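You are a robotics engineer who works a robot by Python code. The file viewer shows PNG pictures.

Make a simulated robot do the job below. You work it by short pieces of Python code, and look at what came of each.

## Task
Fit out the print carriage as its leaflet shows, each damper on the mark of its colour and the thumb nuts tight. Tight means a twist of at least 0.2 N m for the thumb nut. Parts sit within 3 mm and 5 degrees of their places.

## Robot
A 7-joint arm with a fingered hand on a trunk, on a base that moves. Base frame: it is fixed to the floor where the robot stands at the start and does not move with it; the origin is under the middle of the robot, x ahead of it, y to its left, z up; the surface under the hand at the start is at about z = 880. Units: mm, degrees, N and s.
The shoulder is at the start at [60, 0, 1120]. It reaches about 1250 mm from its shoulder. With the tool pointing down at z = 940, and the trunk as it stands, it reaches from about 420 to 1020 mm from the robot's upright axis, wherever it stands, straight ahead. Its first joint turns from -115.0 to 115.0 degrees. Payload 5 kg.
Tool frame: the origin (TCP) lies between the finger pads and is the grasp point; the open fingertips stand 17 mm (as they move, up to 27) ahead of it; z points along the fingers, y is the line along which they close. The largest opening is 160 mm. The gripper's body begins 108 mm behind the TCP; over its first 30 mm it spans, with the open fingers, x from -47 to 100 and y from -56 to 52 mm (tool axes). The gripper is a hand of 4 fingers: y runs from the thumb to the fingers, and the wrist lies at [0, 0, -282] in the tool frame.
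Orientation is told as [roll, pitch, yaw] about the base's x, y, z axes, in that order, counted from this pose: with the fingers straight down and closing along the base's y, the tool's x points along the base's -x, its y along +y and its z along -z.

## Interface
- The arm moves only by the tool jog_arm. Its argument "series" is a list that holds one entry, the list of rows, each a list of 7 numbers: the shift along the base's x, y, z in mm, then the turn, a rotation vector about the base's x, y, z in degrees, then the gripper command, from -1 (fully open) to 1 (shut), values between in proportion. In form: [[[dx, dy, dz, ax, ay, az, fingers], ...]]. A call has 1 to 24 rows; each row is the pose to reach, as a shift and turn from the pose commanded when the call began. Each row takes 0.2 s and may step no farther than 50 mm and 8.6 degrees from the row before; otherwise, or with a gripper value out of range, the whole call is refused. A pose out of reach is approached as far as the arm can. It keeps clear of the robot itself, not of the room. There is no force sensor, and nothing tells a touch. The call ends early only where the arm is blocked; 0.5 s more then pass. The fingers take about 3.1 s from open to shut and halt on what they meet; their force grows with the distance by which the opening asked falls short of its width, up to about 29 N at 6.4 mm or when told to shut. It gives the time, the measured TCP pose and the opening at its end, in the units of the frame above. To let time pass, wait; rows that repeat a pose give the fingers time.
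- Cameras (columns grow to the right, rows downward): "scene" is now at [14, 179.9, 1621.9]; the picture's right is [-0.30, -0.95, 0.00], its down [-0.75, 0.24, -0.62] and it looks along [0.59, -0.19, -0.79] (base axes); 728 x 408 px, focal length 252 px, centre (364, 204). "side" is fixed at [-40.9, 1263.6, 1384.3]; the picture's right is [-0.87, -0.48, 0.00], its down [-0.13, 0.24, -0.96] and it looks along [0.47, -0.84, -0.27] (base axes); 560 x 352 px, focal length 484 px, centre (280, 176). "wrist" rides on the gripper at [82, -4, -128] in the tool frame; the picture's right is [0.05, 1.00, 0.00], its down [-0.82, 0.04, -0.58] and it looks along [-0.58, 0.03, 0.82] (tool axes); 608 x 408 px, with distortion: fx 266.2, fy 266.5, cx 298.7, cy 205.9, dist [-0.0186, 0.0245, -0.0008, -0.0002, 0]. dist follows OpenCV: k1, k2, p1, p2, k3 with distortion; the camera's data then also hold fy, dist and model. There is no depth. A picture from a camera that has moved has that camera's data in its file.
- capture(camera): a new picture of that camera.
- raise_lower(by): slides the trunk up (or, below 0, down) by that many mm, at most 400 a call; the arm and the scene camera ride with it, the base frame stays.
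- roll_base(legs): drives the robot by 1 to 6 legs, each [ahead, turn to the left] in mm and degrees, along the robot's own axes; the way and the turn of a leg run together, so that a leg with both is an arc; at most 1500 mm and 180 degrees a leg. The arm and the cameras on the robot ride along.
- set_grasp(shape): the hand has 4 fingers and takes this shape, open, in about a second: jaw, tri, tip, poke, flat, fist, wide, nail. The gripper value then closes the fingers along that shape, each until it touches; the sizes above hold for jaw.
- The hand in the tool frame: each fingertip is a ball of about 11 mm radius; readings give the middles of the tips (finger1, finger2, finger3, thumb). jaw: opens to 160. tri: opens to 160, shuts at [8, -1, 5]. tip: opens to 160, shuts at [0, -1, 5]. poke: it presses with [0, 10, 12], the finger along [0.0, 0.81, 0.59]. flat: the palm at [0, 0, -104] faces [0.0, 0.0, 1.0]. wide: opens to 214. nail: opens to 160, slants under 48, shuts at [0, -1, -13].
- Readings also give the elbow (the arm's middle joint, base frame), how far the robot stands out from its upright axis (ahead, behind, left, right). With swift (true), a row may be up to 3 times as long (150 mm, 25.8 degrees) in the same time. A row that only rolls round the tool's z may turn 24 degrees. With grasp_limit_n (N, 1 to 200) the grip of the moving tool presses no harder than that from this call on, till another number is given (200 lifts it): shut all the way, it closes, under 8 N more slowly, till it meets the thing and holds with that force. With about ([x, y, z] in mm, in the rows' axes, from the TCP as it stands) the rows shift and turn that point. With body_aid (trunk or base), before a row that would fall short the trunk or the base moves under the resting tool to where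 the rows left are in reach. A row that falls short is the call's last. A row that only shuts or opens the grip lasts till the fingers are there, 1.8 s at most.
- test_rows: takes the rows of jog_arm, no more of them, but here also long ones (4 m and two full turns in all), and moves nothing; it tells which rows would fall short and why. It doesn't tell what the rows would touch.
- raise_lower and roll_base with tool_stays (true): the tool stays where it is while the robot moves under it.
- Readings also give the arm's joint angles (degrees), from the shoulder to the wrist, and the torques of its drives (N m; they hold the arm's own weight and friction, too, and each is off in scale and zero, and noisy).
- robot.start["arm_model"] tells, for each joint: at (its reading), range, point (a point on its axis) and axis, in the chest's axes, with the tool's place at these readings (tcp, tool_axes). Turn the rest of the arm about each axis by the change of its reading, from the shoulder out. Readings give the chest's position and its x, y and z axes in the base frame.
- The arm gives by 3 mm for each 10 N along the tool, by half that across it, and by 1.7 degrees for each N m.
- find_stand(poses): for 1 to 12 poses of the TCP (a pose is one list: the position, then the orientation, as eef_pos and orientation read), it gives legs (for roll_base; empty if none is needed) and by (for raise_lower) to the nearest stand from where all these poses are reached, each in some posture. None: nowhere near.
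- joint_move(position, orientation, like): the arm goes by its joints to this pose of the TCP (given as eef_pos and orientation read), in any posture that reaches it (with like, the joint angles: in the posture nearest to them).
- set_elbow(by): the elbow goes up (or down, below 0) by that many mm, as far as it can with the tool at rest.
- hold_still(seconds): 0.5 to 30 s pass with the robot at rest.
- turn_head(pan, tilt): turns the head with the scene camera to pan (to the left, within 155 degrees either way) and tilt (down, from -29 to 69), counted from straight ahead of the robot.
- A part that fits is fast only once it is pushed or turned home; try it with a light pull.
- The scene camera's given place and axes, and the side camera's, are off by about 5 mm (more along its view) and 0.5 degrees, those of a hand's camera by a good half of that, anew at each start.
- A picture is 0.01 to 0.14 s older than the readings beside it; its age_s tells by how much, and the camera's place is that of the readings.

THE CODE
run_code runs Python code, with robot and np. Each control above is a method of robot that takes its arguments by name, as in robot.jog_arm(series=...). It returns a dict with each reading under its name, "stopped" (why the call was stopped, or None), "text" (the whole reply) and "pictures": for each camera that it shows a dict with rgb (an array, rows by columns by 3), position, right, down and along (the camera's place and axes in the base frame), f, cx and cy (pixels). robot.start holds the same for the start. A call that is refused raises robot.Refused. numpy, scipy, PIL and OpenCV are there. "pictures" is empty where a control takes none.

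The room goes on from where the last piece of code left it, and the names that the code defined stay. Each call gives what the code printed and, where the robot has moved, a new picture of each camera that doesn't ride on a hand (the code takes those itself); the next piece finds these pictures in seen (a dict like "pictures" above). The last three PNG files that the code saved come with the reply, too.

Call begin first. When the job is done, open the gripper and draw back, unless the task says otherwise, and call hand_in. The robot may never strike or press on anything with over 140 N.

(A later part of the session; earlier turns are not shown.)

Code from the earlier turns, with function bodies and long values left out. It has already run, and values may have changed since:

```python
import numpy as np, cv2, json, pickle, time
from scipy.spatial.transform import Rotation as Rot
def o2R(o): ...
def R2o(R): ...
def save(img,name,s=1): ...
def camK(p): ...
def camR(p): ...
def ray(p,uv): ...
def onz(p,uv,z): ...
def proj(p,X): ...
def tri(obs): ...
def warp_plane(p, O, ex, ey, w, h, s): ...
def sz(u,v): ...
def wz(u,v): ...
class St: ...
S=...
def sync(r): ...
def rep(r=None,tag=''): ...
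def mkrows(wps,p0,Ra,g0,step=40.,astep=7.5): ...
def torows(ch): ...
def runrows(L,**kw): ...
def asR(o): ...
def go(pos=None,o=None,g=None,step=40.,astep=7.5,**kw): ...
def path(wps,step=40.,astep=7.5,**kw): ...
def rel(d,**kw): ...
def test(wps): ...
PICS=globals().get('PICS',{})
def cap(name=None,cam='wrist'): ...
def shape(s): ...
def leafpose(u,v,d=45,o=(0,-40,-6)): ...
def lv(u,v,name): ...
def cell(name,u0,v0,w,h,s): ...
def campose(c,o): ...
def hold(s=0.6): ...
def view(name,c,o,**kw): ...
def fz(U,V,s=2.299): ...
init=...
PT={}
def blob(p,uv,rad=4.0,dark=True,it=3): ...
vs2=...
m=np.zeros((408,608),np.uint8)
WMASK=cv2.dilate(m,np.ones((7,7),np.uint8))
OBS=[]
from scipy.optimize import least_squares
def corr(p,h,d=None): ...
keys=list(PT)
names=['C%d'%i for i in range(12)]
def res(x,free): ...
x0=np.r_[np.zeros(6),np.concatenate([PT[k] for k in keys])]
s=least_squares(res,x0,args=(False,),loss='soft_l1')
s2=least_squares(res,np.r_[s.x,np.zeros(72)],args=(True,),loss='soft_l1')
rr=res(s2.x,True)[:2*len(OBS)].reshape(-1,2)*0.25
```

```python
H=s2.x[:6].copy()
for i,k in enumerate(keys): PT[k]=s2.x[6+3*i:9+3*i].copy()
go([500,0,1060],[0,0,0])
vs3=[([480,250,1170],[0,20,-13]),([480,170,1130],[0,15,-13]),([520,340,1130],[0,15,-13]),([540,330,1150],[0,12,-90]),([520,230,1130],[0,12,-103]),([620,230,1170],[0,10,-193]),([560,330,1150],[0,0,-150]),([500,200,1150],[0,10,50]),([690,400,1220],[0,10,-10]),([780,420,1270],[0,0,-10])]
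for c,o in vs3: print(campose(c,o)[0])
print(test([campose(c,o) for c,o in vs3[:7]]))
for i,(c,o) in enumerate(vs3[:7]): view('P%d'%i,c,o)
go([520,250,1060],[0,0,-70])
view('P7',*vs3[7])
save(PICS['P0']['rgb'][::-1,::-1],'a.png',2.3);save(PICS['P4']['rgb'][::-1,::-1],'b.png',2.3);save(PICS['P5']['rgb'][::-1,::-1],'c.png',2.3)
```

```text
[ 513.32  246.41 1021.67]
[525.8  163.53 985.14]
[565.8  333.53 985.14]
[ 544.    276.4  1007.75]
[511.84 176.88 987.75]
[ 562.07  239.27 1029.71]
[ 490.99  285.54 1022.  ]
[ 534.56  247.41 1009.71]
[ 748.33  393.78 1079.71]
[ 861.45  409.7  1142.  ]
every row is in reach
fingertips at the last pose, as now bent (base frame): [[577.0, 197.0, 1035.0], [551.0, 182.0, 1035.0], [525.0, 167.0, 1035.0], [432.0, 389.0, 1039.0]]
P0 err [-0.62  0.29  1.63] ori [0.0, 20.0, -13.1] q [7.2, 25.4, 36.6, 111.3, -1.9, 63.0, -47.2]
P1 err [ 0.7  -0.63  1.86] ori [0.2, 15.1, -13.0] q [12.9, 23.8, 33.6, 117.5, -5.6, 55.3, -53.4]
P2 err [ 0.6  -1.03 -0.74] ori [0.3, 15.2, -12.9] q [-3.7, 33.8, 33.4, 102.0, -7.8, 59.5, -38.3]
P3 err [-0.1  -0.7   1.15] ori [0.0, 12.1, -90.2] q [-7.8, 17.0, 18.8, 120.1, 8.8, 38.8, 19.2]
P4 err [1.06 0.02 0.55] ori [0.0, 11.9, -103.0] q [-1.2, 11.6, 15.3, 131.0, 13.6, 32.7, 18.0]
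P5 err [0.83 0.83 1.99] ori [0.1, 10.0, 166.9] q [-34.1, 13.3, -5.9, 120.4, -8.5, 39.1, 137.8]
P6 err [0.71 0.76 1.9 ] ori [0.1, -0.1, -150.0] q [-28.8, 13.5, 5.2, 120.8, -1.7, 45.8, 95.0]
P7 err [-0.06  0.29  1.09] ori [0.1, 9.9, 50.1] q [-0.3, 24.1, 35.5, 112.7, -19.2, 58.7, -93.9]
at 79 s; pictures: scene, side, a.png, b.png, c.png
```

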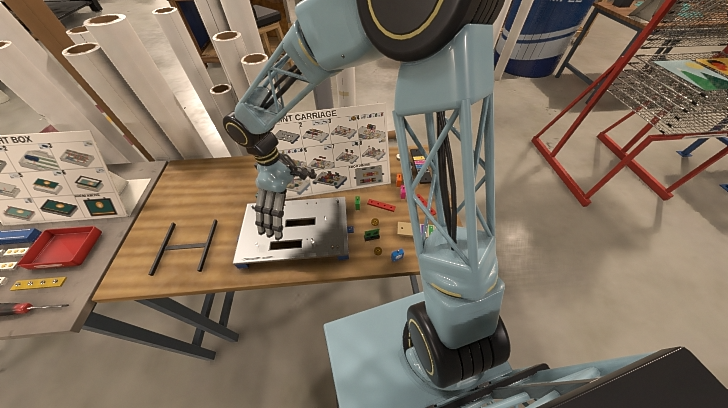

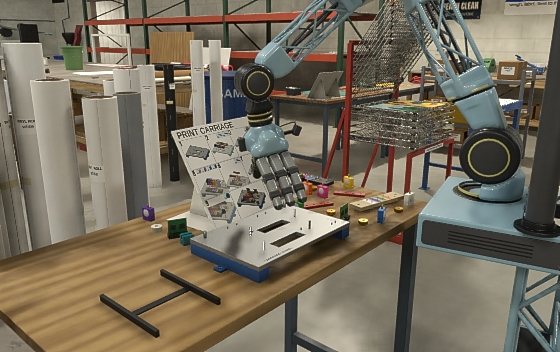

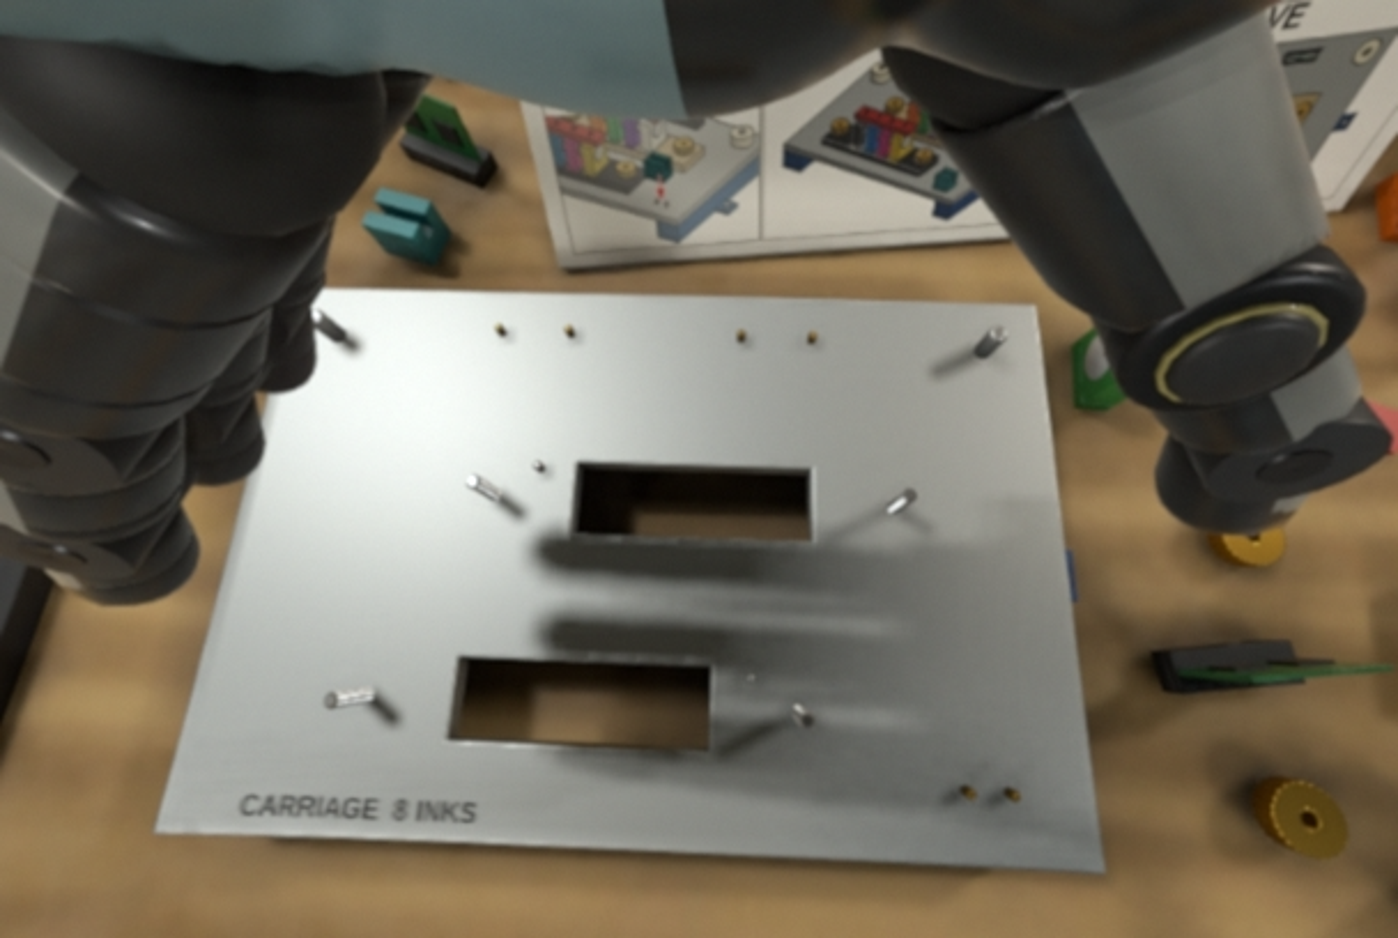

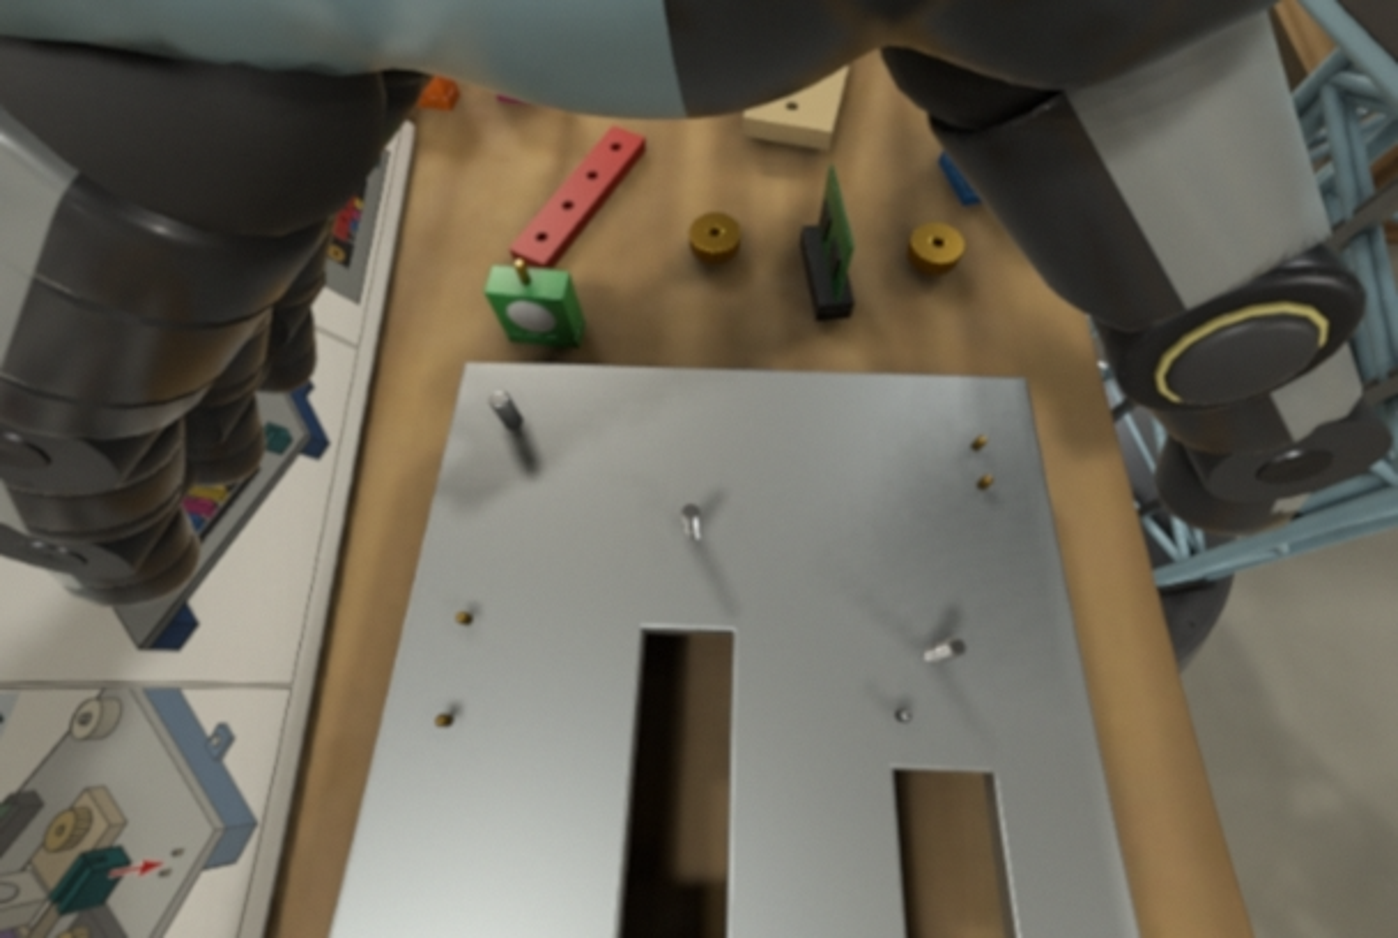

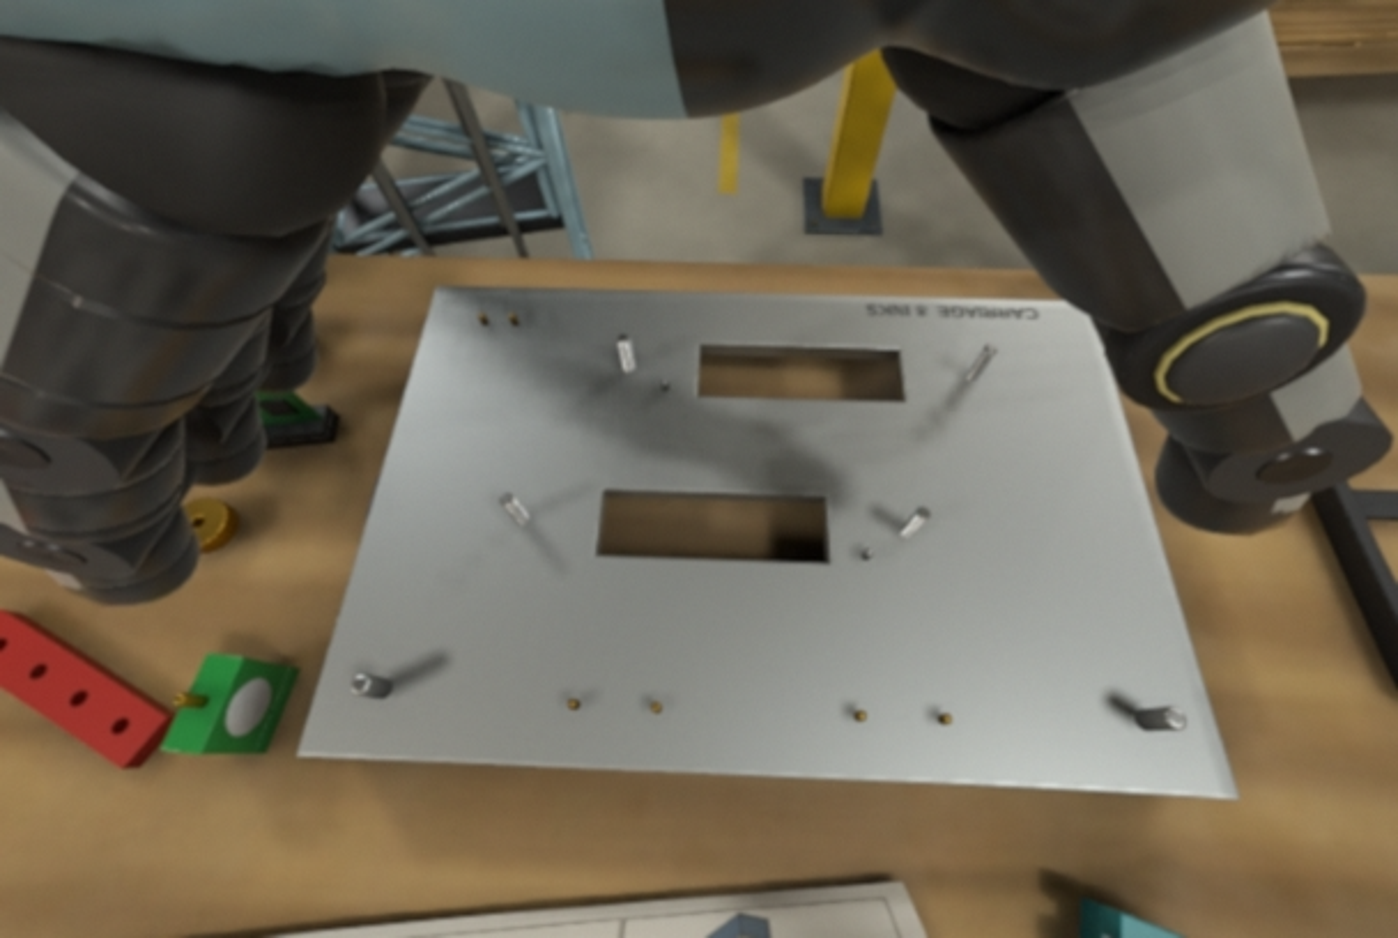

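```python
go([560,380,1100],[0,0,0])
vs4=[([680,450,1200],[0,10,-5]),([780,480,1220],[0,5,-20]),([850,560,1200],[0,0,-70])]
for c,o in vs4: print(campose(c,o)[0])
print(test([campose(c,o) for c,o in vs4]))
for i,(c,o) in enumerate(vs4[:2]): view('Q%d'%i,c,o)
save(PICS['Q0']['rgb'][::-1,::-1],'a.png',2.3);save(PICS['Q1']['rgb'][::-1,::-1],'b.png',2.3)
```

```text
[ 738.65  448.88 1059.71]
[ 847.65  459.64 1085.34]
[ 881.8   484.31 1072.  ]
would fall short: row 3 (row 3: the arm is stretched; short by 31.0 mm and 33.0 degrees; the last pose is in reach with the trunk moved by 100.0 mm; with body_aid the robot looks for a place from which the rows are in reach)
fingertips at the last pose, as now bent (base frame): [[984.0, 553.0, 1085.0], [994.0, 525.0, 1085.0], [1005.0, 497.0, 1085.0], [770.0, 443.0, 1089.0]]
Q0 err [0.65 2.02 0.99] ori [0.1, 9.9, -5.1] q [-19.8, 49.8, 25.0, 58.1, -12.2, 82.7, -44.8]
Q1 err [ 1.55  0.36 -1.14] ori [-0.2, 5.0, -19.9] q [-26.2, 67.3, 19.4, 17.5, -14.0, 99.4, -37.6]
at 85 s; pictures: scene, side, a.png, b.png
```

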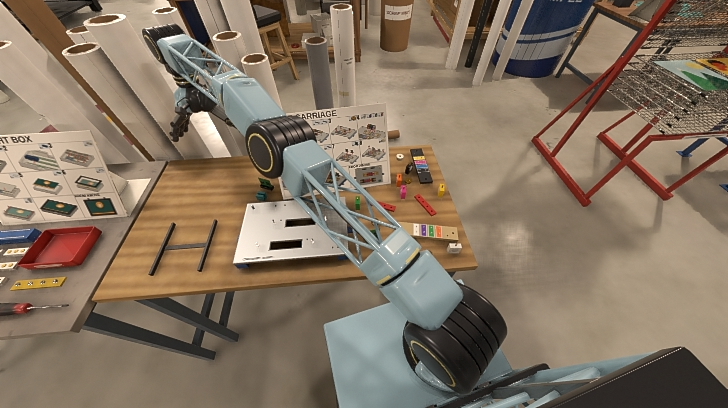

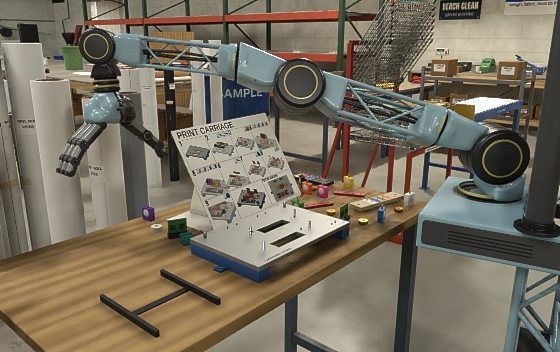

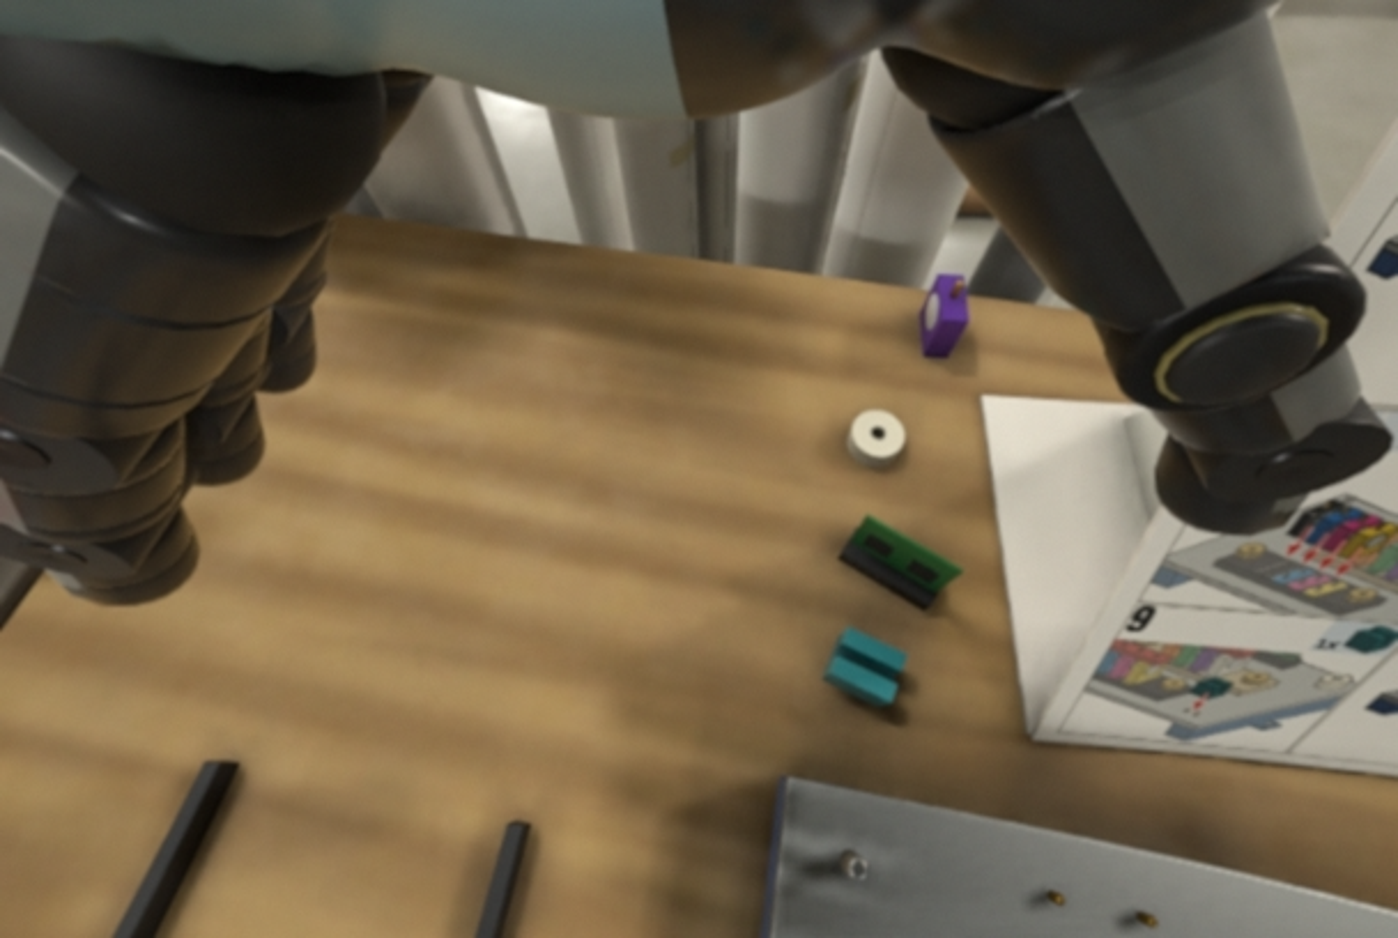

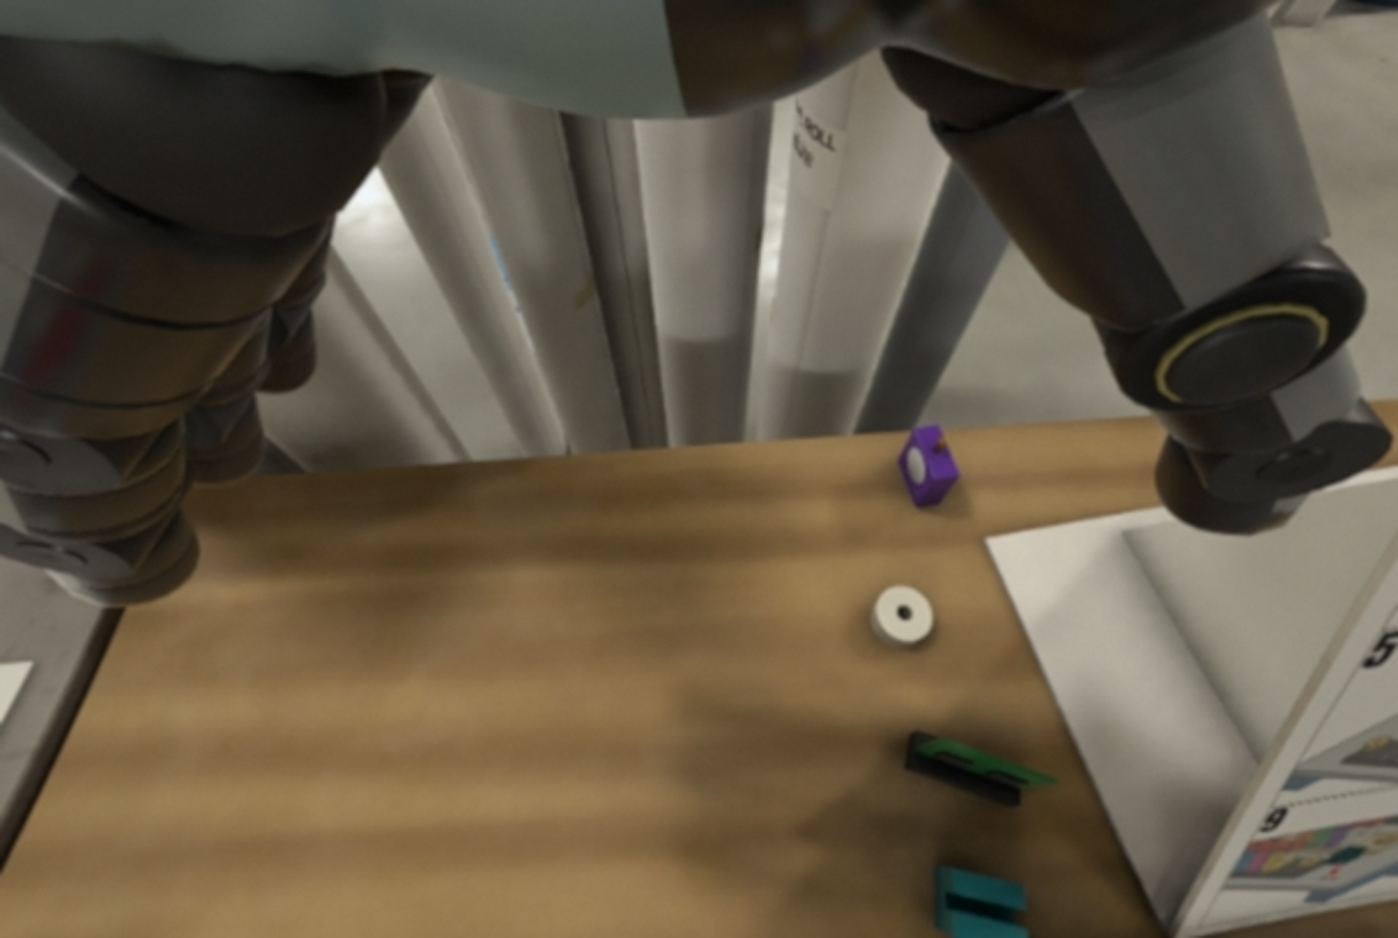

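```python
go([700,460,1100],[0,5,-10]); go([560,330,1100],[0,0,-10]); rep()
def CP(n): return corr(PICS[n],H)
def T(*obs):
    X,e=tri([(CP(n),fz(U,V)) for n,U,V in obs]); return X,e
F={'cFR':T(('P0',1035,305),('P4',466,363),('P5',298,756)),'cNR':T(('P0',1105,872),('P4',1026,378),('P5',436,287)),'cNL':T(('P0',155,832),('V0',284,861)),'cFL':T(('P5',1238,798),('V0',402,393),('Q0',786,777)),
'sTR':T(('P0',909,495),('P4',691,513),('P5',506,499)),'sTL':T(('P0',472,482),('P5',923,513),('V0',556,586)),'sKR':T(('P0',806,719),('P4',957,647),('P5',624,340)),'sKL':T(('P0',331,700),('P5',990,350),('V0',435,767)),
'postR':T(('P0',997,335),('P4',501,399),('P5',361,684)),'postL':T(('P5',1176,718),('V0',424,430),('Q0',857,868)),
'b1':T(('P0',500,329),('P5',945,718)),'b2':T(('P0',569,330),('P5',860,715)),'b3':T(('P0',741,336),('P5',655,707),('P4',443,719)),'b4':T(('P0',812,338),('P5',573,704),('P4',463,618)),
's1':T(('P0',967,792),('P4',985,482),('P5',514,319)),'s2':T(('P0',1012,794),('P4',980,442),('P5',484,320)),
'lT':T(('P0',538,466),('P5',866,553)),'lK':T(('P0',751,677),('P4',903,715),('P5',664,385)),
'wT_FL':T(('P0',577,462),('P5',829,563)),'wT_FR':T(('P0',815,467),('P5',596,555),('P4',641,625)),'wT_NR':T(('P0',816,542),('P5',603,490),('P4',736,627)),'wT_NL':T(('P0',570,536),('P5',826,496)),
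'wK_FL':T(('P0',458,656),('P5',906,402)),'wK_FR':T(('P0',712,663),('P5',697,397),('P4',892,766)),'wK_NR':T(('P0',711,751),('P5',700,345),('P4',995,769)),'wK_NL':T(('P0',447,741),('P5',901,349)),
'purple':T(('Q0',959,286),('Q1',942,445)),'w2':T(('Q0',877,432),('Q1',904,612),('V0',527,158)),
'leafBL':T(('Q0',1033,738),('P0',562,268),('V0',626,375)),'leafBackL':T(('Q0',981,396),('Q1',986,540)),'leafBR':T(('C1',682,310),('C3',467,608),('V2',497,543))}
for k,v in F.items(): print(k,v)
```

```text
t 87.8 pos [560.3, 329.2, 1101.0] ori [0.1, -0.1, -10.1] w 213.8 stop None q [-12.9, 17.6, 24.7, 105.3, -8.5, 58.7, -38.9]
cFR (array([595.17,  76.31, 917.5 ]), [0.5, 0.9, 0.6])
cNR (array([371.11, 125.66, 916.86]), [0.3, 0.7, 0.4])
cNL (array([447.19, 467.17, 917.94]), [1.3, 1.0])
cFL (array([671.07, 419.19, 914.74]), [0.5, 0.5, 1.2])
sTR (array([515.1 , 166.11, 942.09]), [0.2, 0.9, 0.9])
sTL (array([551.64, 331.92, 940.94]), [0.8, 0.5, 0.7])
sKR (array([444.02, 222.75, 941.12]), [0.3, 0.3, 0.1])
sKL (array([480.37, 389.3 , 940.13]), [1.0, 0.6, 1.1])
postR (array([576.53, 107.78, 935.15]), [0.5, 0.6, 1.0])
postL (array([640.61, 398.08, 933.43]), [1.4, 0.3, 1.1])
b1 (array([627.06, 320.4 , 923.19]), [0.2, 0.2])
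b2 (array([620.23, 289.21, 923.63]), [0.4, 0.5])
b3 (array([603.24, 213.23, 922.49]), [0.5, 0.7, 0.3])
b4 (array([596.43, 182.24, 922.12]), [0.3, 0.8, 0.6])
s1 (array([406.48, 168.09, 922.84]), [0.4, 0.5, 0.4])
s2 (array([402.25, 151.85, 921.2 ]), [0.1, 0.1, 0.1])
lT (array([559.4 , 309.86, 923.47]), [0.6, 0.6])
lK (array([460.01, 238.2 , 922.35]), [0.3, 0.3, 0.4])
wT_FL (array([559.56, 294.3 , 918.78]), [0.4, 0.4])
wT_FR (array([537.94, 195.39, 920.17]), [0.9, 0.8, 0.2])
wT_NR (array([506.72, 201.43, 916.86]), [0.7, 0.6, 0.6])
wT_NL (array([528.58, 301.68, 916.65]), [0.4, 0.4])
wK_FL (array([488.69, 351.95, 918.15]), [0.1, 0.1])
wK_FR (array([467.38, 252.34, 918.91]), [0.4, 0.3, 0.8])
wK_NR (array([435.61, 259.05, 916.79]), [0.5, 0.5, 0.9])
wK_NL (array([458.01, 359.2 , 917.54]), [0.3, 0.3])
purple (array([917.85, 297.7 , 926.71]), [0.6, 0.5])
w2 (array([843.81, 347.94, 891.52]), [0.3, 0.3, 0.5])
leafBL (array([681.13, 296.08, 881.67]), [0.7, 0.6, 0.3])
leafBackL (array([870.46, 277.74, 882.06]), [0.1, 0.1])
leafBR (array([ 636.14, -120.9 ,  884.44]), [0.8, 0.5, 1.2])
at 88 s; pictures: scene, side
```

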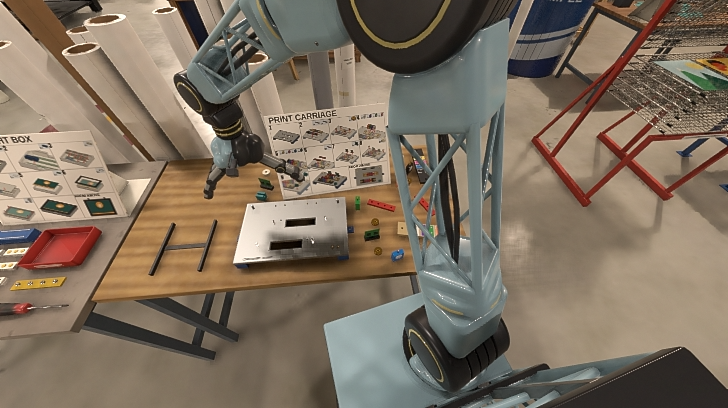

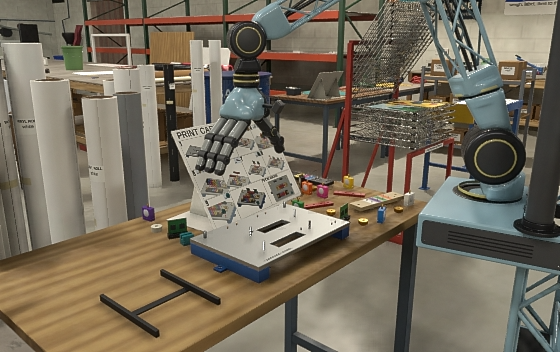

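```python
go([480,520,1080],[0,0,-60])
def grip(g,n=8,**kw):
    r=runrows([(S.pos.copy(),S.R.copy(),g)]*n,**kw); return r
TAB={}
ims=[];sides=[]
for sh in ['tip','tri','nail','jaw']:
    shape(sh); TAB[sh]=[]
    for g in [-1,-0.4,0,0.25,0.4,0.55,0.7,0.85,1.0]:
        r=grip(g,n=3); TAB[sh].append((g,r['gripper_width'],r['fingertips'])); print(sh,g,r['t'],r['gripper_width'],r['fingertips'])
        if g==0.55:
            ims.append(cap('H'+sh)['rgb'][::-1,::-1]); q=cap(None,'side'); u,v=proj(q,S.pos+[0,0,70]).astype(int); sides.append(cv2.resize(q['rgb'][max(0,v-90):v+90,u-90:u+90],(700,700),interpolation=cv2.INTER_CUBIC))
save(np.vstack([np.hstack(ims[:2]),np.hstack(ims[2:])]),'a.png',1.2)
save(np.vstack([np.hstack(sides[:2]),np.hstack(sides[2:])]),'b.png',0.9)
```

```text
tip -1 91.3 159.5 [[29.1, 124.8, -14.8], [-0.3, 90.7, 5.8], [-30.2, 125.0, -15.7], [0.2, -92.8, 4.0]]
tip -0.4 93.5 110.8 [[30.3, 123.9, -12.9], [-0.2, 65.5, 6.1], [-30.5, 123.4, -13.0], [-0.4, -68.4, 4.5]]
tip 0 95.1 80.6 [[30.4, 124.6, -15.1], [-0.5, 49.0, 5.7], [-29.5, 125.7, -15.2], [-0.2, -52.5, 4.3]]
tip 0.25 96.6 59.9 [[30.4, 124.6, -15.1], [-0.2, 40.4, 6.2], [-29.5, 125.7, -15.2], [-0.2, -42.4, 4.6]]
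tip 0.4 98.0 49.2 [[30.4, 124.6, -15.1], [0.4, 35.3, 6.6], [-29.5, 125.7, -15.2], [0.1, -37.1, 4.1]]
tip 0.55 99.7 34.3 [[29.4, 123.6, -14.2], [-0.3, 27.9, 7.0], [-30.6, 123.9, -13.5], [-0.2, -30.4, 3.4]]
tip 0.7 101.0 23.8 [[30.3, 125.1, -14.7], [-0.6, 22.3, 5.6], [-30.6, 123.9, -13.5], [-0.6, -24.8, 3.7]]
tip 0.85 102.4 11.6 [[30.2, 124.0, -14.3], [0.7, 17.4, 6.6], [-30.5, 123.3, -12.9], [0.6, -19.8, 3.3]]
tip 1.0 103.9 0.0 [[29.8, 109.2, -2.5], [0.6, 7.2, 5.9], [-30.1, 111.6, -4.2], [-0.4, -9.0, 2.6]]
tri -1 105.6 159.2 [[30.1, 91.4, 6.1], [-0.5, 90.2, 5.7], [-29.8, 125.0, -15.2], [0.4, -92.8, 3.6]]
tri -0.4 107.6 111.8 [[30.3, 66.3, 7.3], [0.4, 65.5, 6.5], [-29.8, 124.4, -14.1], [-0.1, -68.8, 3.5]]
tri 0 109.3 79.9 [[30.3, 49.8, 7.0], [-0.5, 49.7, 7.1], [-30.2, 125.1, -14.8], [0.1, -53.4, 4.5]]
tri 0.25 111.0 59.9 [[30.4, 41.4, 5.8], [0.1, 40.3, 5.9], [-30.2, 125.1, -14.8], [-0.3, -41.9, 3.6]]
tri 0.4 112.4 49.2 [[29.2, 34.9, 6.2], [0.0, 33.3, 5.2], [-29.2, 124.1, -14.1], [0.1, -36.9, 4.1]]
tri 0.55 114.1 35.1 [[30.0, 27.2, 6.7], [-0.4, 28.0, 6.3], [-30.4, 122.6, -12.3], [-0.2, -31.3, 4.4]]
tri 0.7 115.4 24.5 [[30.0, 22.0, 5.5], [0.3, 22.0, 6.0], [-30.6, 123.4, -13.8], [1.0, -24.1, 3.5]]
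tri 0.85 116.9 11.0 [[29.6, 16.2, 6.1], [0.2, 15.7, 5.5], [-30.5, 125.4, -15.0], [-0.7, -17.0, 3.9]]
tri 1.0 118.4 0.2 [[29.5, -10.2, -1.8], [0.5, 10.4, 7.3], [-30.5, 111.7, -3.7], [-0.1, -6.1, 2.6]]
nail -1 120.4 159.7 [[29.6, 123.5, -14.4], [0.0, 89.5, 7.3], [-29.9, 123.8, -15.0], [0.1, -91.6, 5.5]]
nail -0.4 122.6 111.3 [[29.8, 123.9, -15.0], [0.2, 66.0, 5.9], [-29.9, 123.0, -13.0], [0.4, -67.6, 4.2]]
nail 0 124.3 80.5 [[30.0, 124.1, -13.2], [0.0, 51.4, 6.0], [-30.1, 125.0, -15.0], [0.0, -52.7, 3.3]]
nail 0.25 125.8 59.2 [[30.0, 124.1, -13.2], [0.3, 39.8, -3.2], [-30.1, 125.0, -15.0], [0.0, -41.5, -5.3]]
nail 0.4 127.4 48.2 [[30.2, 122.2, -13.3], [0.9, 33.7, -11.9], [-29.8, 122.8, -13.0], [-0.6, -36.3, -14.1]]
nail 0.55 128.6 34.7 [[29.8, 123.1, -13.8], [-0.4, 27.0, -12.0], [-30.2, 121.5, -12.5], [0.0, -30.8, -14.0]]
nail 0.7 130.3 24.1 [[30.5, 117.5, -9.5], [-0.5, 21.8, -11.7], [-30.3, 125.4, -15.2], [0.6, -24.8, -13.8]]
nail 0.85 131.8 10.9 [[30.4, 124.5, -15.2], [-0.9, 15.4, -11.6], [-30.4, 122.7, -12.6], [-0.1, -19.0, -13.9]]
nail 1.0 133.3 0.1 [[30.6, 115.2, -7.2], [0.6, 6.0, -11.8], [-30.3, 109.0, -2.6], [-0.7, -10.9, -14.5]]
jaw -1 135.0 159.7 [[29.4, 90.7, 6.2], [-0.1, 91.3, 5.6], [-30.2, 90.2, 6.3], [-1.0, -93.5, 3.2]]
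jaw -0.4 137.0 112.2 [[30.1, 66.9, 6.9], [0.2, 65.7, 6.0], [-29.8, 66.8, 5.9], [-0.1, -69.0, 3.6]]
jaw 0 138.8 81.0 [[30.5, 50.1, 6.0], [-0.2, 50.2, 6.1], [-30.7, 49.1, 6.1], [-0.4, -54.6, 3.5]]
jaw 0.25 140.4 60.0 [[29.8, 40.7, 7.0], [-0.6, 41.8, 5.2], [-29.9, 40.5, 6.7], [-0.3, -42.9, 4.2]]
jaw 0.4 141.7 48.9 [[30.1, 35.5, 6.5], [-0.3, 35.6, 6.1], [-30.7, 34.1, 5.5], [0.3, -37.2, 4.6]]
jaw 0.55 142.9 37.1 [[29.6, 29.0, 5.2], [-0.2, 28.8, 5.7], [-29.9, 29.1, 6.2], [0.3, -30.0, 4.4]]
jaw 0.7 144.3 23.6 [[29.9, 22.8, 7.4], [-0.4, 22.6, 6.9], [-30.2, 22.0, 6.1], [0.3, -24.3, 4.6]]
jaw 0.85 146.1 12.1 [[30.4, 15.7, 5.3], [-0.4, 16.5, 6.2], [-30.3, 16.7, 7.0], [0.3, -19.1, 3.3]]
jaw 1.0 147.6 0.0 [[29.4, -5.3, 1.3], [0.8, 12.4, 7.5], [-31.2, -5.5, -0.1], [0.3, -4.6, 1.6]]
at 148 s; pictures: scene, side, a.png, b.png
```

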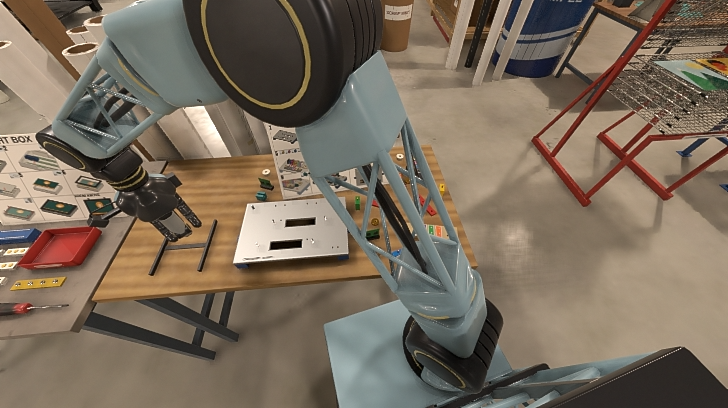

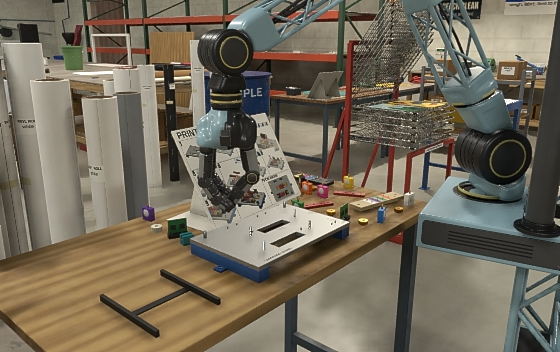

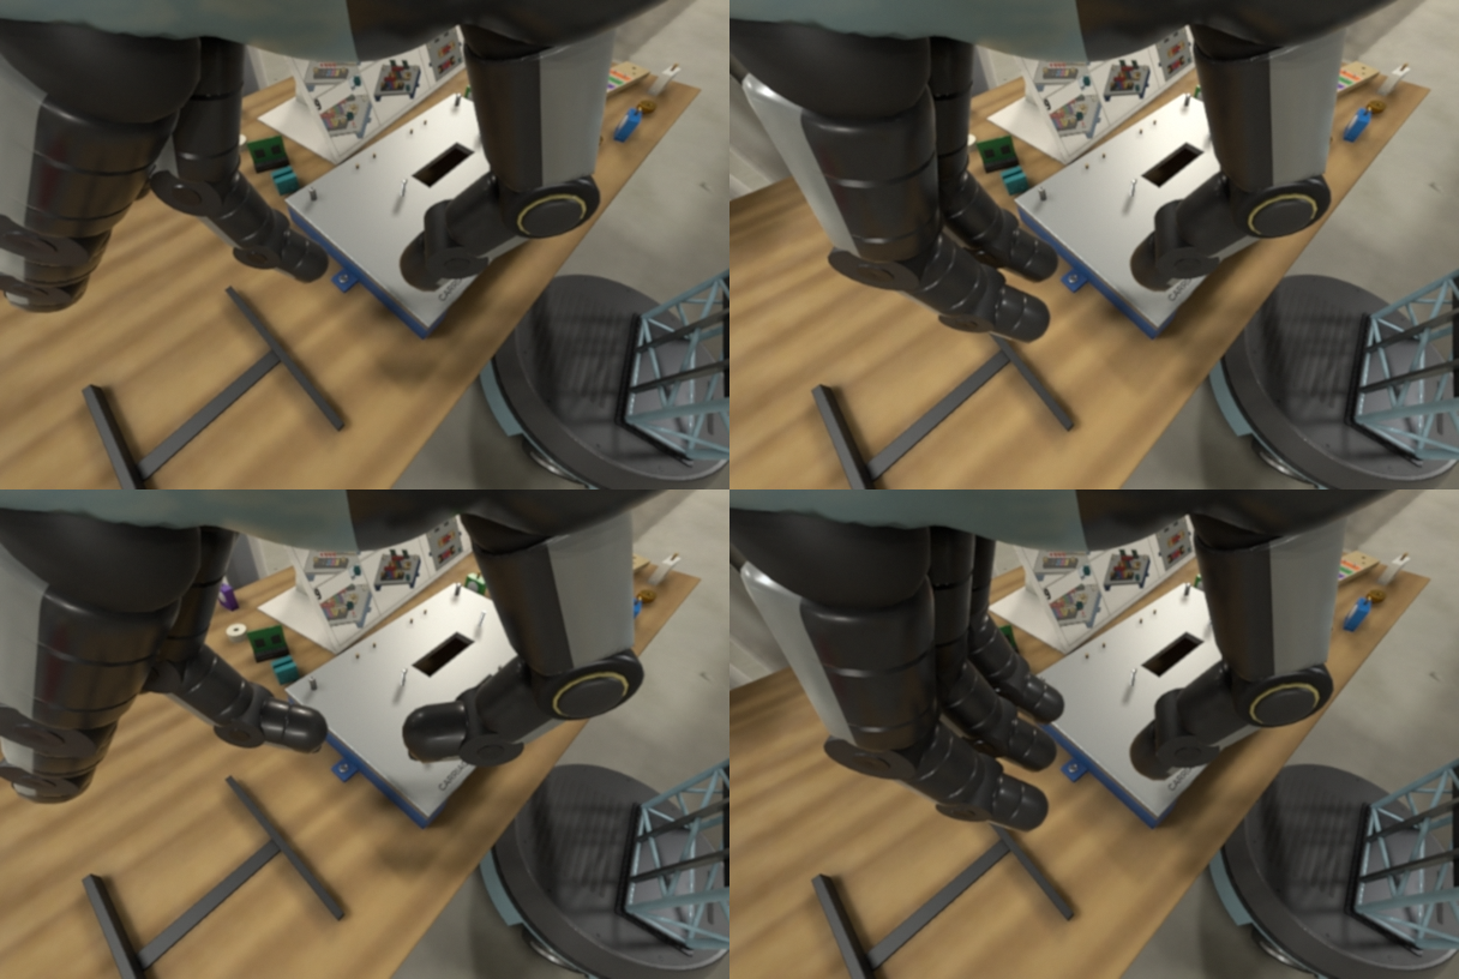

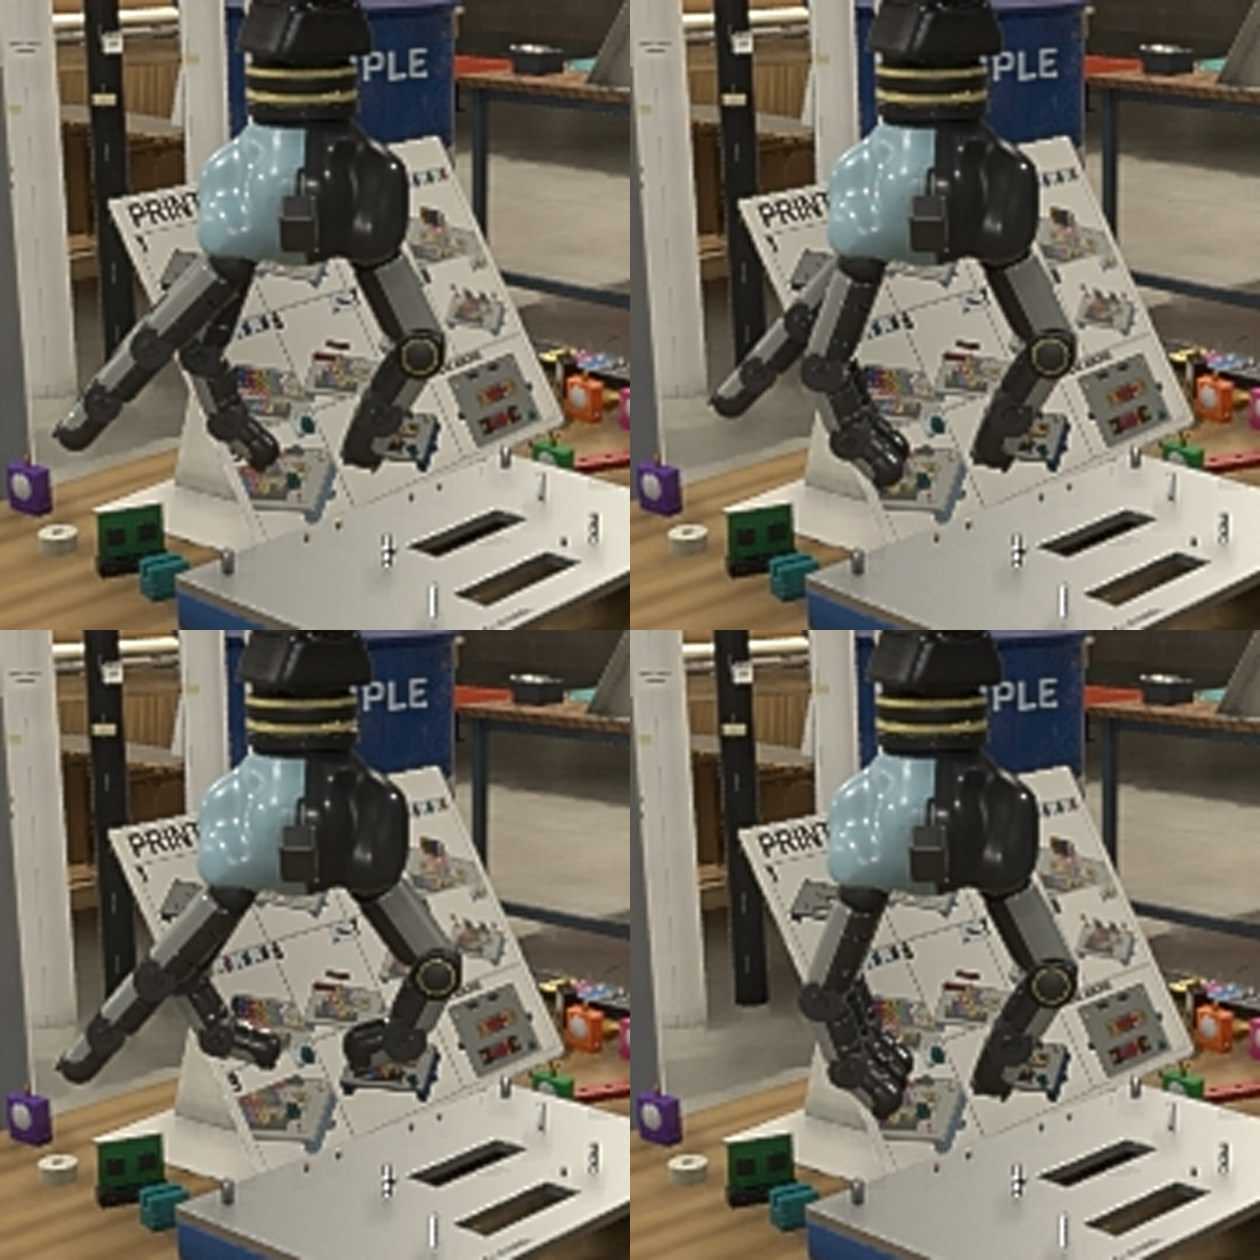

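```python
h3=r'''
from scipy.optimize import least_squares
from scipy.ndimage import map_coordinates
def Rz(a): return Rot.from_euler('z',a,degrees=True).as_matrix()
def rv(v): return Rot.from_rotvec(np.radians(np.array(v,float))).as_matrix()
def corr(p,h,d=None):
    Rc=camR(p); U,_,Vt=np.linalg.svd(Rc); Rc=U@Vt
    q=dict(p); pos=p['position']+Rc@h[:3]; Rn=Rc@rv(h[3:6])
    if d is not None:
        pos=pos+d[:3]; Rn=rv(d[3:6])@Rn
    q['position']=pos; q['right'],q['down'],q['along']=Rn.T; return q
def shift(p,d):
    q=dict(p); q['position']=p['position']+d[:3]; q['right'],q['down'],q['along']=(rv(d[3:6])@camR(p)).T; return q
def seg(a,b,sp=3.,m=1.5):
    a=np.array(a,float);b=np.array(b,float);L=np.linalg.norm(b-a);t=(b-a)/L
    n=max(2,int((L-2*m)/sp)+1); s=np.linspace(m,L-m,n)
    return a+s[:,None]*t,np.tile(t,(n,1))
def segn(a,b,n,m=0.1):
    a=np.array(a,float);b=np.array(b,float);t=(b-a)/np.linalg.norm(b-a); s=np.linspace(m,1-m,n)
    return a+s[:,None]*(b-a),np.tile(t,(n,1))
def circ(c,r,n=16,a0=0,a1=360):
    a=np.radians(a0+(a1-a0)*(np.arange(n)+.5)/n)
    return np.array(c,float)+r*np.c_[np.cos(a),np.sin(a),0*a],np.c_[-np.sin(a),np.cos(a),0*a]
def rect(x0,x1,y0,y1,z,nx,ny,m=0.08):
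    return [segn([x0,y0,z],[x1,y0,z],nx,m),segn([x1,y0,z],[x1,y1,z],ny,m),segn([x1,y1,z],[x0,y1,z],nx,m),segn([x0,y1,z],[x0,y0,z],ny,m)]
def cat(L): return np.vstack([l[0] for l in L]),np.vstack([l[1] for l in L])
def xf(PT_,R,t): return PT_[0]@R.T+t,PT_[1]@R.T
def lin(p):
    if '_lin' not in p: p['_lin']=(p['rgb'].astype(np.float32)/255)**GAM*255
    return p['_lin']
GAM=1.0
def findedges(p,P,Tn,rad=2.5,mask=None,minc=6.,pol=None):
    uv=proj(p,P); t=proj(p,P+0.3*Tn)-uv; tl=np.linalg.norm(t,axis=1); t/=np.maximum(tl,1e-9)[:,None]; n=np.c_[-t[:,1],t[:,0]]
    Hh,Ww=p['rgb'].shape[:2]
    ok=(uv[:,0]>4)&(uv[:,0]<Ww-5)&(uv[:,1]>4)&(uv[:,1]<Hh-5)&(tl>0.05*266/np.linalg.norm(P-p['position'],axis=1))
    if mask is not None:
        ii=np.clip(uv.round().astype(int),0,[Ww-1,Hh-1]); ok&=mask[ii[:,1],ii[:,0]]==0
    s=np.arange(-rad-1,rad+1.01,0.25); img=lin(p)
    prof=0
    for k in (-1,0,1):
        xy=uv[:,None,:]+s[None,:,None]*n[:,None,:]+k*t[:,None,:]
        prof=prof+np.stack([map_coordinates(img[...,c],[xy[...,1],xy[...,0]],order=3,mode='nearest',prefilter=False) for c in range(3)],-1)/3
    g=np.linalg.norm(prof[:,4:]-prof[:,:-4],axis=2); ss=s[2:-2]
    pk=np.zeros_like(g,bool); pk[:,1:-1]=(g[:,1:-1]>=g[:,2:])&(g[:,1:-1]>g[:,:-2])
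    sc=np.where(pk,g*np.exp(-0.5*(ss/(rad*0.7))**2),0); j=np.clip(sc.argmax(1),1,len(ss)-2); i=np.arange(len(P))
    a,b,c=g[i,j-1],g[i,j],g[i,j+1]; off=ss[j]+0.25*np.clip(0.5*(a-c)/np.minimum(a-2*b+c,-1e-6),-1,1)
    ok&=(sc[i,j]>0)&(b>minc)
    return uv+off[:,None]*n,n,ok,b
def overlay(p,P,box=None,s=4,col=(0,255,0),flip=True,pts=None,pad=15,gain=1.0):
    uv=proj(p,P); Hh,Ww=p['rgb'].shape[:2]
    if box is None:
        g=uv[(uv[:,0]>0)&(uv[:,0]<Ww)&(uv[:,1]>0)&(uv[:,1]<Hh)]
        if len(g)==0: g=np.array([[0,0],[30,30]])
        box=[int(max(0,g[:,0].min()-pad)),int(max(0,g[:,1].min()-pad)),int(min(Ww,g[:,0].max()+pad)),int(min(Hh,g[:,1].max()+pad))]
    x0,y0,x1,y1=box; src=cv2.copyMakeBorder(p['rgb'],300,300,300,300,cv2.BORDER_CONSTANT)[y0+300:y1+300,x0+300:x1+300]
    if gain!=1: src=(255*(src/255.)**(1/gain)).astype(np.uint8)
    im=cv2.resize(src,None,fx=s,fy=s,interpolation=cv2.INTER_CUBIC)
    for arr,c in ((uv,col),(pts,(255,0,255))):
        if arr is None: continue
        for u,v in arr:
            if abs(u)<3000 and abs(v)<3000: cv2.circle(im,(int(((u-x0+.5)*s-.5)*16),int(((v-y0+.5)*s-.5)*16)),int(16*max(1,s/6)),c,-1,cv2.LINE_AA,4)
    return np.ascontiguousarray(im[::-1,::-1]) if flip else im
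def crop(p,X,P=None,half=20,s=8,**kw):
    u,v=proj(p,np.array(X,float)).round().astype(int); u=int(np.clip(u,-200,800)); v=int(np.clip(v,-200,600))
    return overlay(p,np.array([[0,0,1e5]]) if P is None else P,[u-half,v-half,u+half,v+half],s,**kw)
def tile(ims,nc):
    h=max(i.shape[0] for i in ims);w=max(i.shape[1] for i in ims);nr=-(-len(ims)//nc)
    o=np.zeros((nr*(h+2),nc*(w+2),3),np.uint8)
    for k,i in enumerate(ims): o[k//nc*(h+2):k//nc*(h+2)+i.shape[0],k%nc*(w+2):k%nc*(w+2)+i.shape[1]]=i
    return o
def efit(model,x0,cams,masks=None,rads=(4,2.5,1.5),prior=None,camsig=None,minc=6.,sig=0.3,verbose=True):
    # model(x,cam)->(P,T[,vis]); cams: list of pictures; camsig: (mm,deg) frees the camera poses
    x0=np.array(x0,float); nx=len(x0); z=np.r_[x0,np.zeros(6*len(cams) if camsig else 0)]
    masks=masks or [None]*len(cams)
    def cm(z,i): return shift(cams[i],z[nx+6*i:nx+6*i+6]) if camsig else cams[i]
    for rad in rads:
        E=[];c0=[cm(z,i) for i in range(len(cams))]
        for i,c in enumerate(c0):
            lin(cams[i]); c['_lin']=cams[i]['_lin']
            m=model(z[:nx],c); e,n,ok,b=findedges(c,m[0],m[1],rad,masks[i],minc)
            if len(m)>2: ok&=m[2]
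            E.append((e,n,ok,np.sqrt(np.clip(b/25,0.1,1))))
        def ed(z):
            return [((proj(cm(z,i),model(z[:nx],c0[i])[0])-e)*n).sum(1)[ok] for i,(e,n,ok,w) in enumerate(E)]
        Wt=np.concatenate([w[ok] for e,n,ok,w in E])
        def f(z):
            r=np.concatenate(ed(z))/sig; k=max(1.,rad/2); r=Wt*np.sign(r)*k*np.sqrt(np.log1p((r/k)**2))
            o=[r]
            if prior is not None: o.append((z[:nx]-x0)/np.array(prior,float))
            if camsig: D=z[nx:].reshape(-1,6); o+=[D[:,:3].ravel()/camsig[0],D[:,3:].ravel()/camsig[1]]
            return np.concatenate(o)
        s=least_squares(f,z,x_scale='jac',diff_step=None,max_nfev=30); z=s.x
    rs=ed(z)
    try: sd=np.sqrt(np.diag(np.linalg.inv(s.jac.T@s.jac)))[:nx]
    except Exception: sd=np.full(nx,np.nan)
    if verbose: print('fit n',[len(r) for r in rs],'med',[round(float(np.median(abs(r))),2) if len(r) else None for r in rs])
    return z[:nx],[cm(z,i) for i in range(len(cams))],sd,E
'''
open('h3.py','w').write(h3); exec(h3)
PC=np.array([521.1,272.1,917.5]); PA=-12.5
for k,v in F.items(): print(k,Rz(PA).T@(v[0]-PC))
def platemodel(x,c):
    L=rect(-x[4]/2,x[4]/2,-x[5]/2,x[5]/2,0,20,30,0.03)
    L+=rect(x[6]-x[10]/2,x[6]+x[10]/2,x[7]-x[11]/2,x[7]+x[11]/2,0,5,14)
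    L+=rect(x[8]-x[10]/2,x[8]+x[10]/2,x[9]-x[11]/2,x[9]+x[11]/2,0,5,14)
    return xf(cat(L),Rz(x[3]),x[:3])
pn=['P%d'%i for i in range(8)]+['V0']
xp,cs,sd,E=efit(platemodel,[521.1,272.1,917.5,-12.5,230,350,17,-21,-65,20,32,102],[CP(n) for n in pn],[WMASK]*9,camsig=(0.7,0.08),rads=(3,2,1.5))
print(xp,sd)
for n,c in zip(pn,cs): print(n,c['position']-CP(n)['position'])
save(overlay(cs[0],platemodel(xp,0)[0],s=3),'a.png')
```

```text
cFR [ 114.69 -175.12   -0.  ]
cNR [-114.74 -175.43   -0.64]
cNL [-114.38  174.45    0.44]
cFL [114.58 176.06  -2.76]
sTR [  17.08 -104.77   24.59]
sTL [16.87 65.01 23.44]
sKR [-64.58 -64.86  23.62]
sKL [-65.13 105.61  22.63]
postR [  89.68 -148.43   17.65]
postL [ 89.41 148.87  15.93]
b1 [93.   70.09  5.69]
b2 [93.07 38.16  6.13]
b3 [ 92.93 -39.7    4.99]
b4 [ 93.   -71.42   4.62]
s1 [ -89.39 -126.35    5.34]
s2 [ -90.01 -143.13    3.7 ]
lT [29.22 45.15  5.97]
lK [-52.3  -46.31   4.85]
wT_FL [32.74 30.    1.28]
wT_FR [ 33.04 -71.24   2.67]
wT_NR [  1.25 -72.11  -0.64]
wT_NL [ 0.9  30.5  -0.85]
wK_FL [-48.92  70.94   0.65]
wK_FR [-48.17 -30.92   1.41]
wK_NR [-80.64 -31.24  -0.71]
wK_NL [-80.45  71.38   0.04]
purple [381.8  110.86   9.21]
w2 [298.65 143.89 -25.98]
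leafBL [151.05  58.05 -35.83]
leafBackL [339.86  81.12 -35.44]
leafBR [ 197.38 -358.79  -33.06]
fit n [164, 111, 100, 143, 96, 165, 140, 143, 167] med [0.15, 0.13, 0.11, 0.12, 0.15, 0.1, 0.13, 0.12, 0.13]
[520.99 271.52 919.87 -12.58 227.78 346.81  16.77 -19.59 -64.56  20.26  30.67 100.29] [0.26 0.27 0.8  0.03 0.72 1.1  0.06 0.09 0.21 0.09 0.1  0.32]
P0 [-0.25 -0.86 -0.43]
P1 [ 0.07 -0.73  0.22]
P2 [-0.21 -0.22  0.4 ]
P3 [-0.05  0.4   0.3 ]
P4 [-0.06  0.69  1.15]
P5 [-0.8   0.28 -0.42]
P6 [ 1.06  1.57 -0.22]
P7 [-0.42 -0.51  0.75]
V0 [ 0.65 -0.62 -1.74]
at 148 s; pictures: a.png
```

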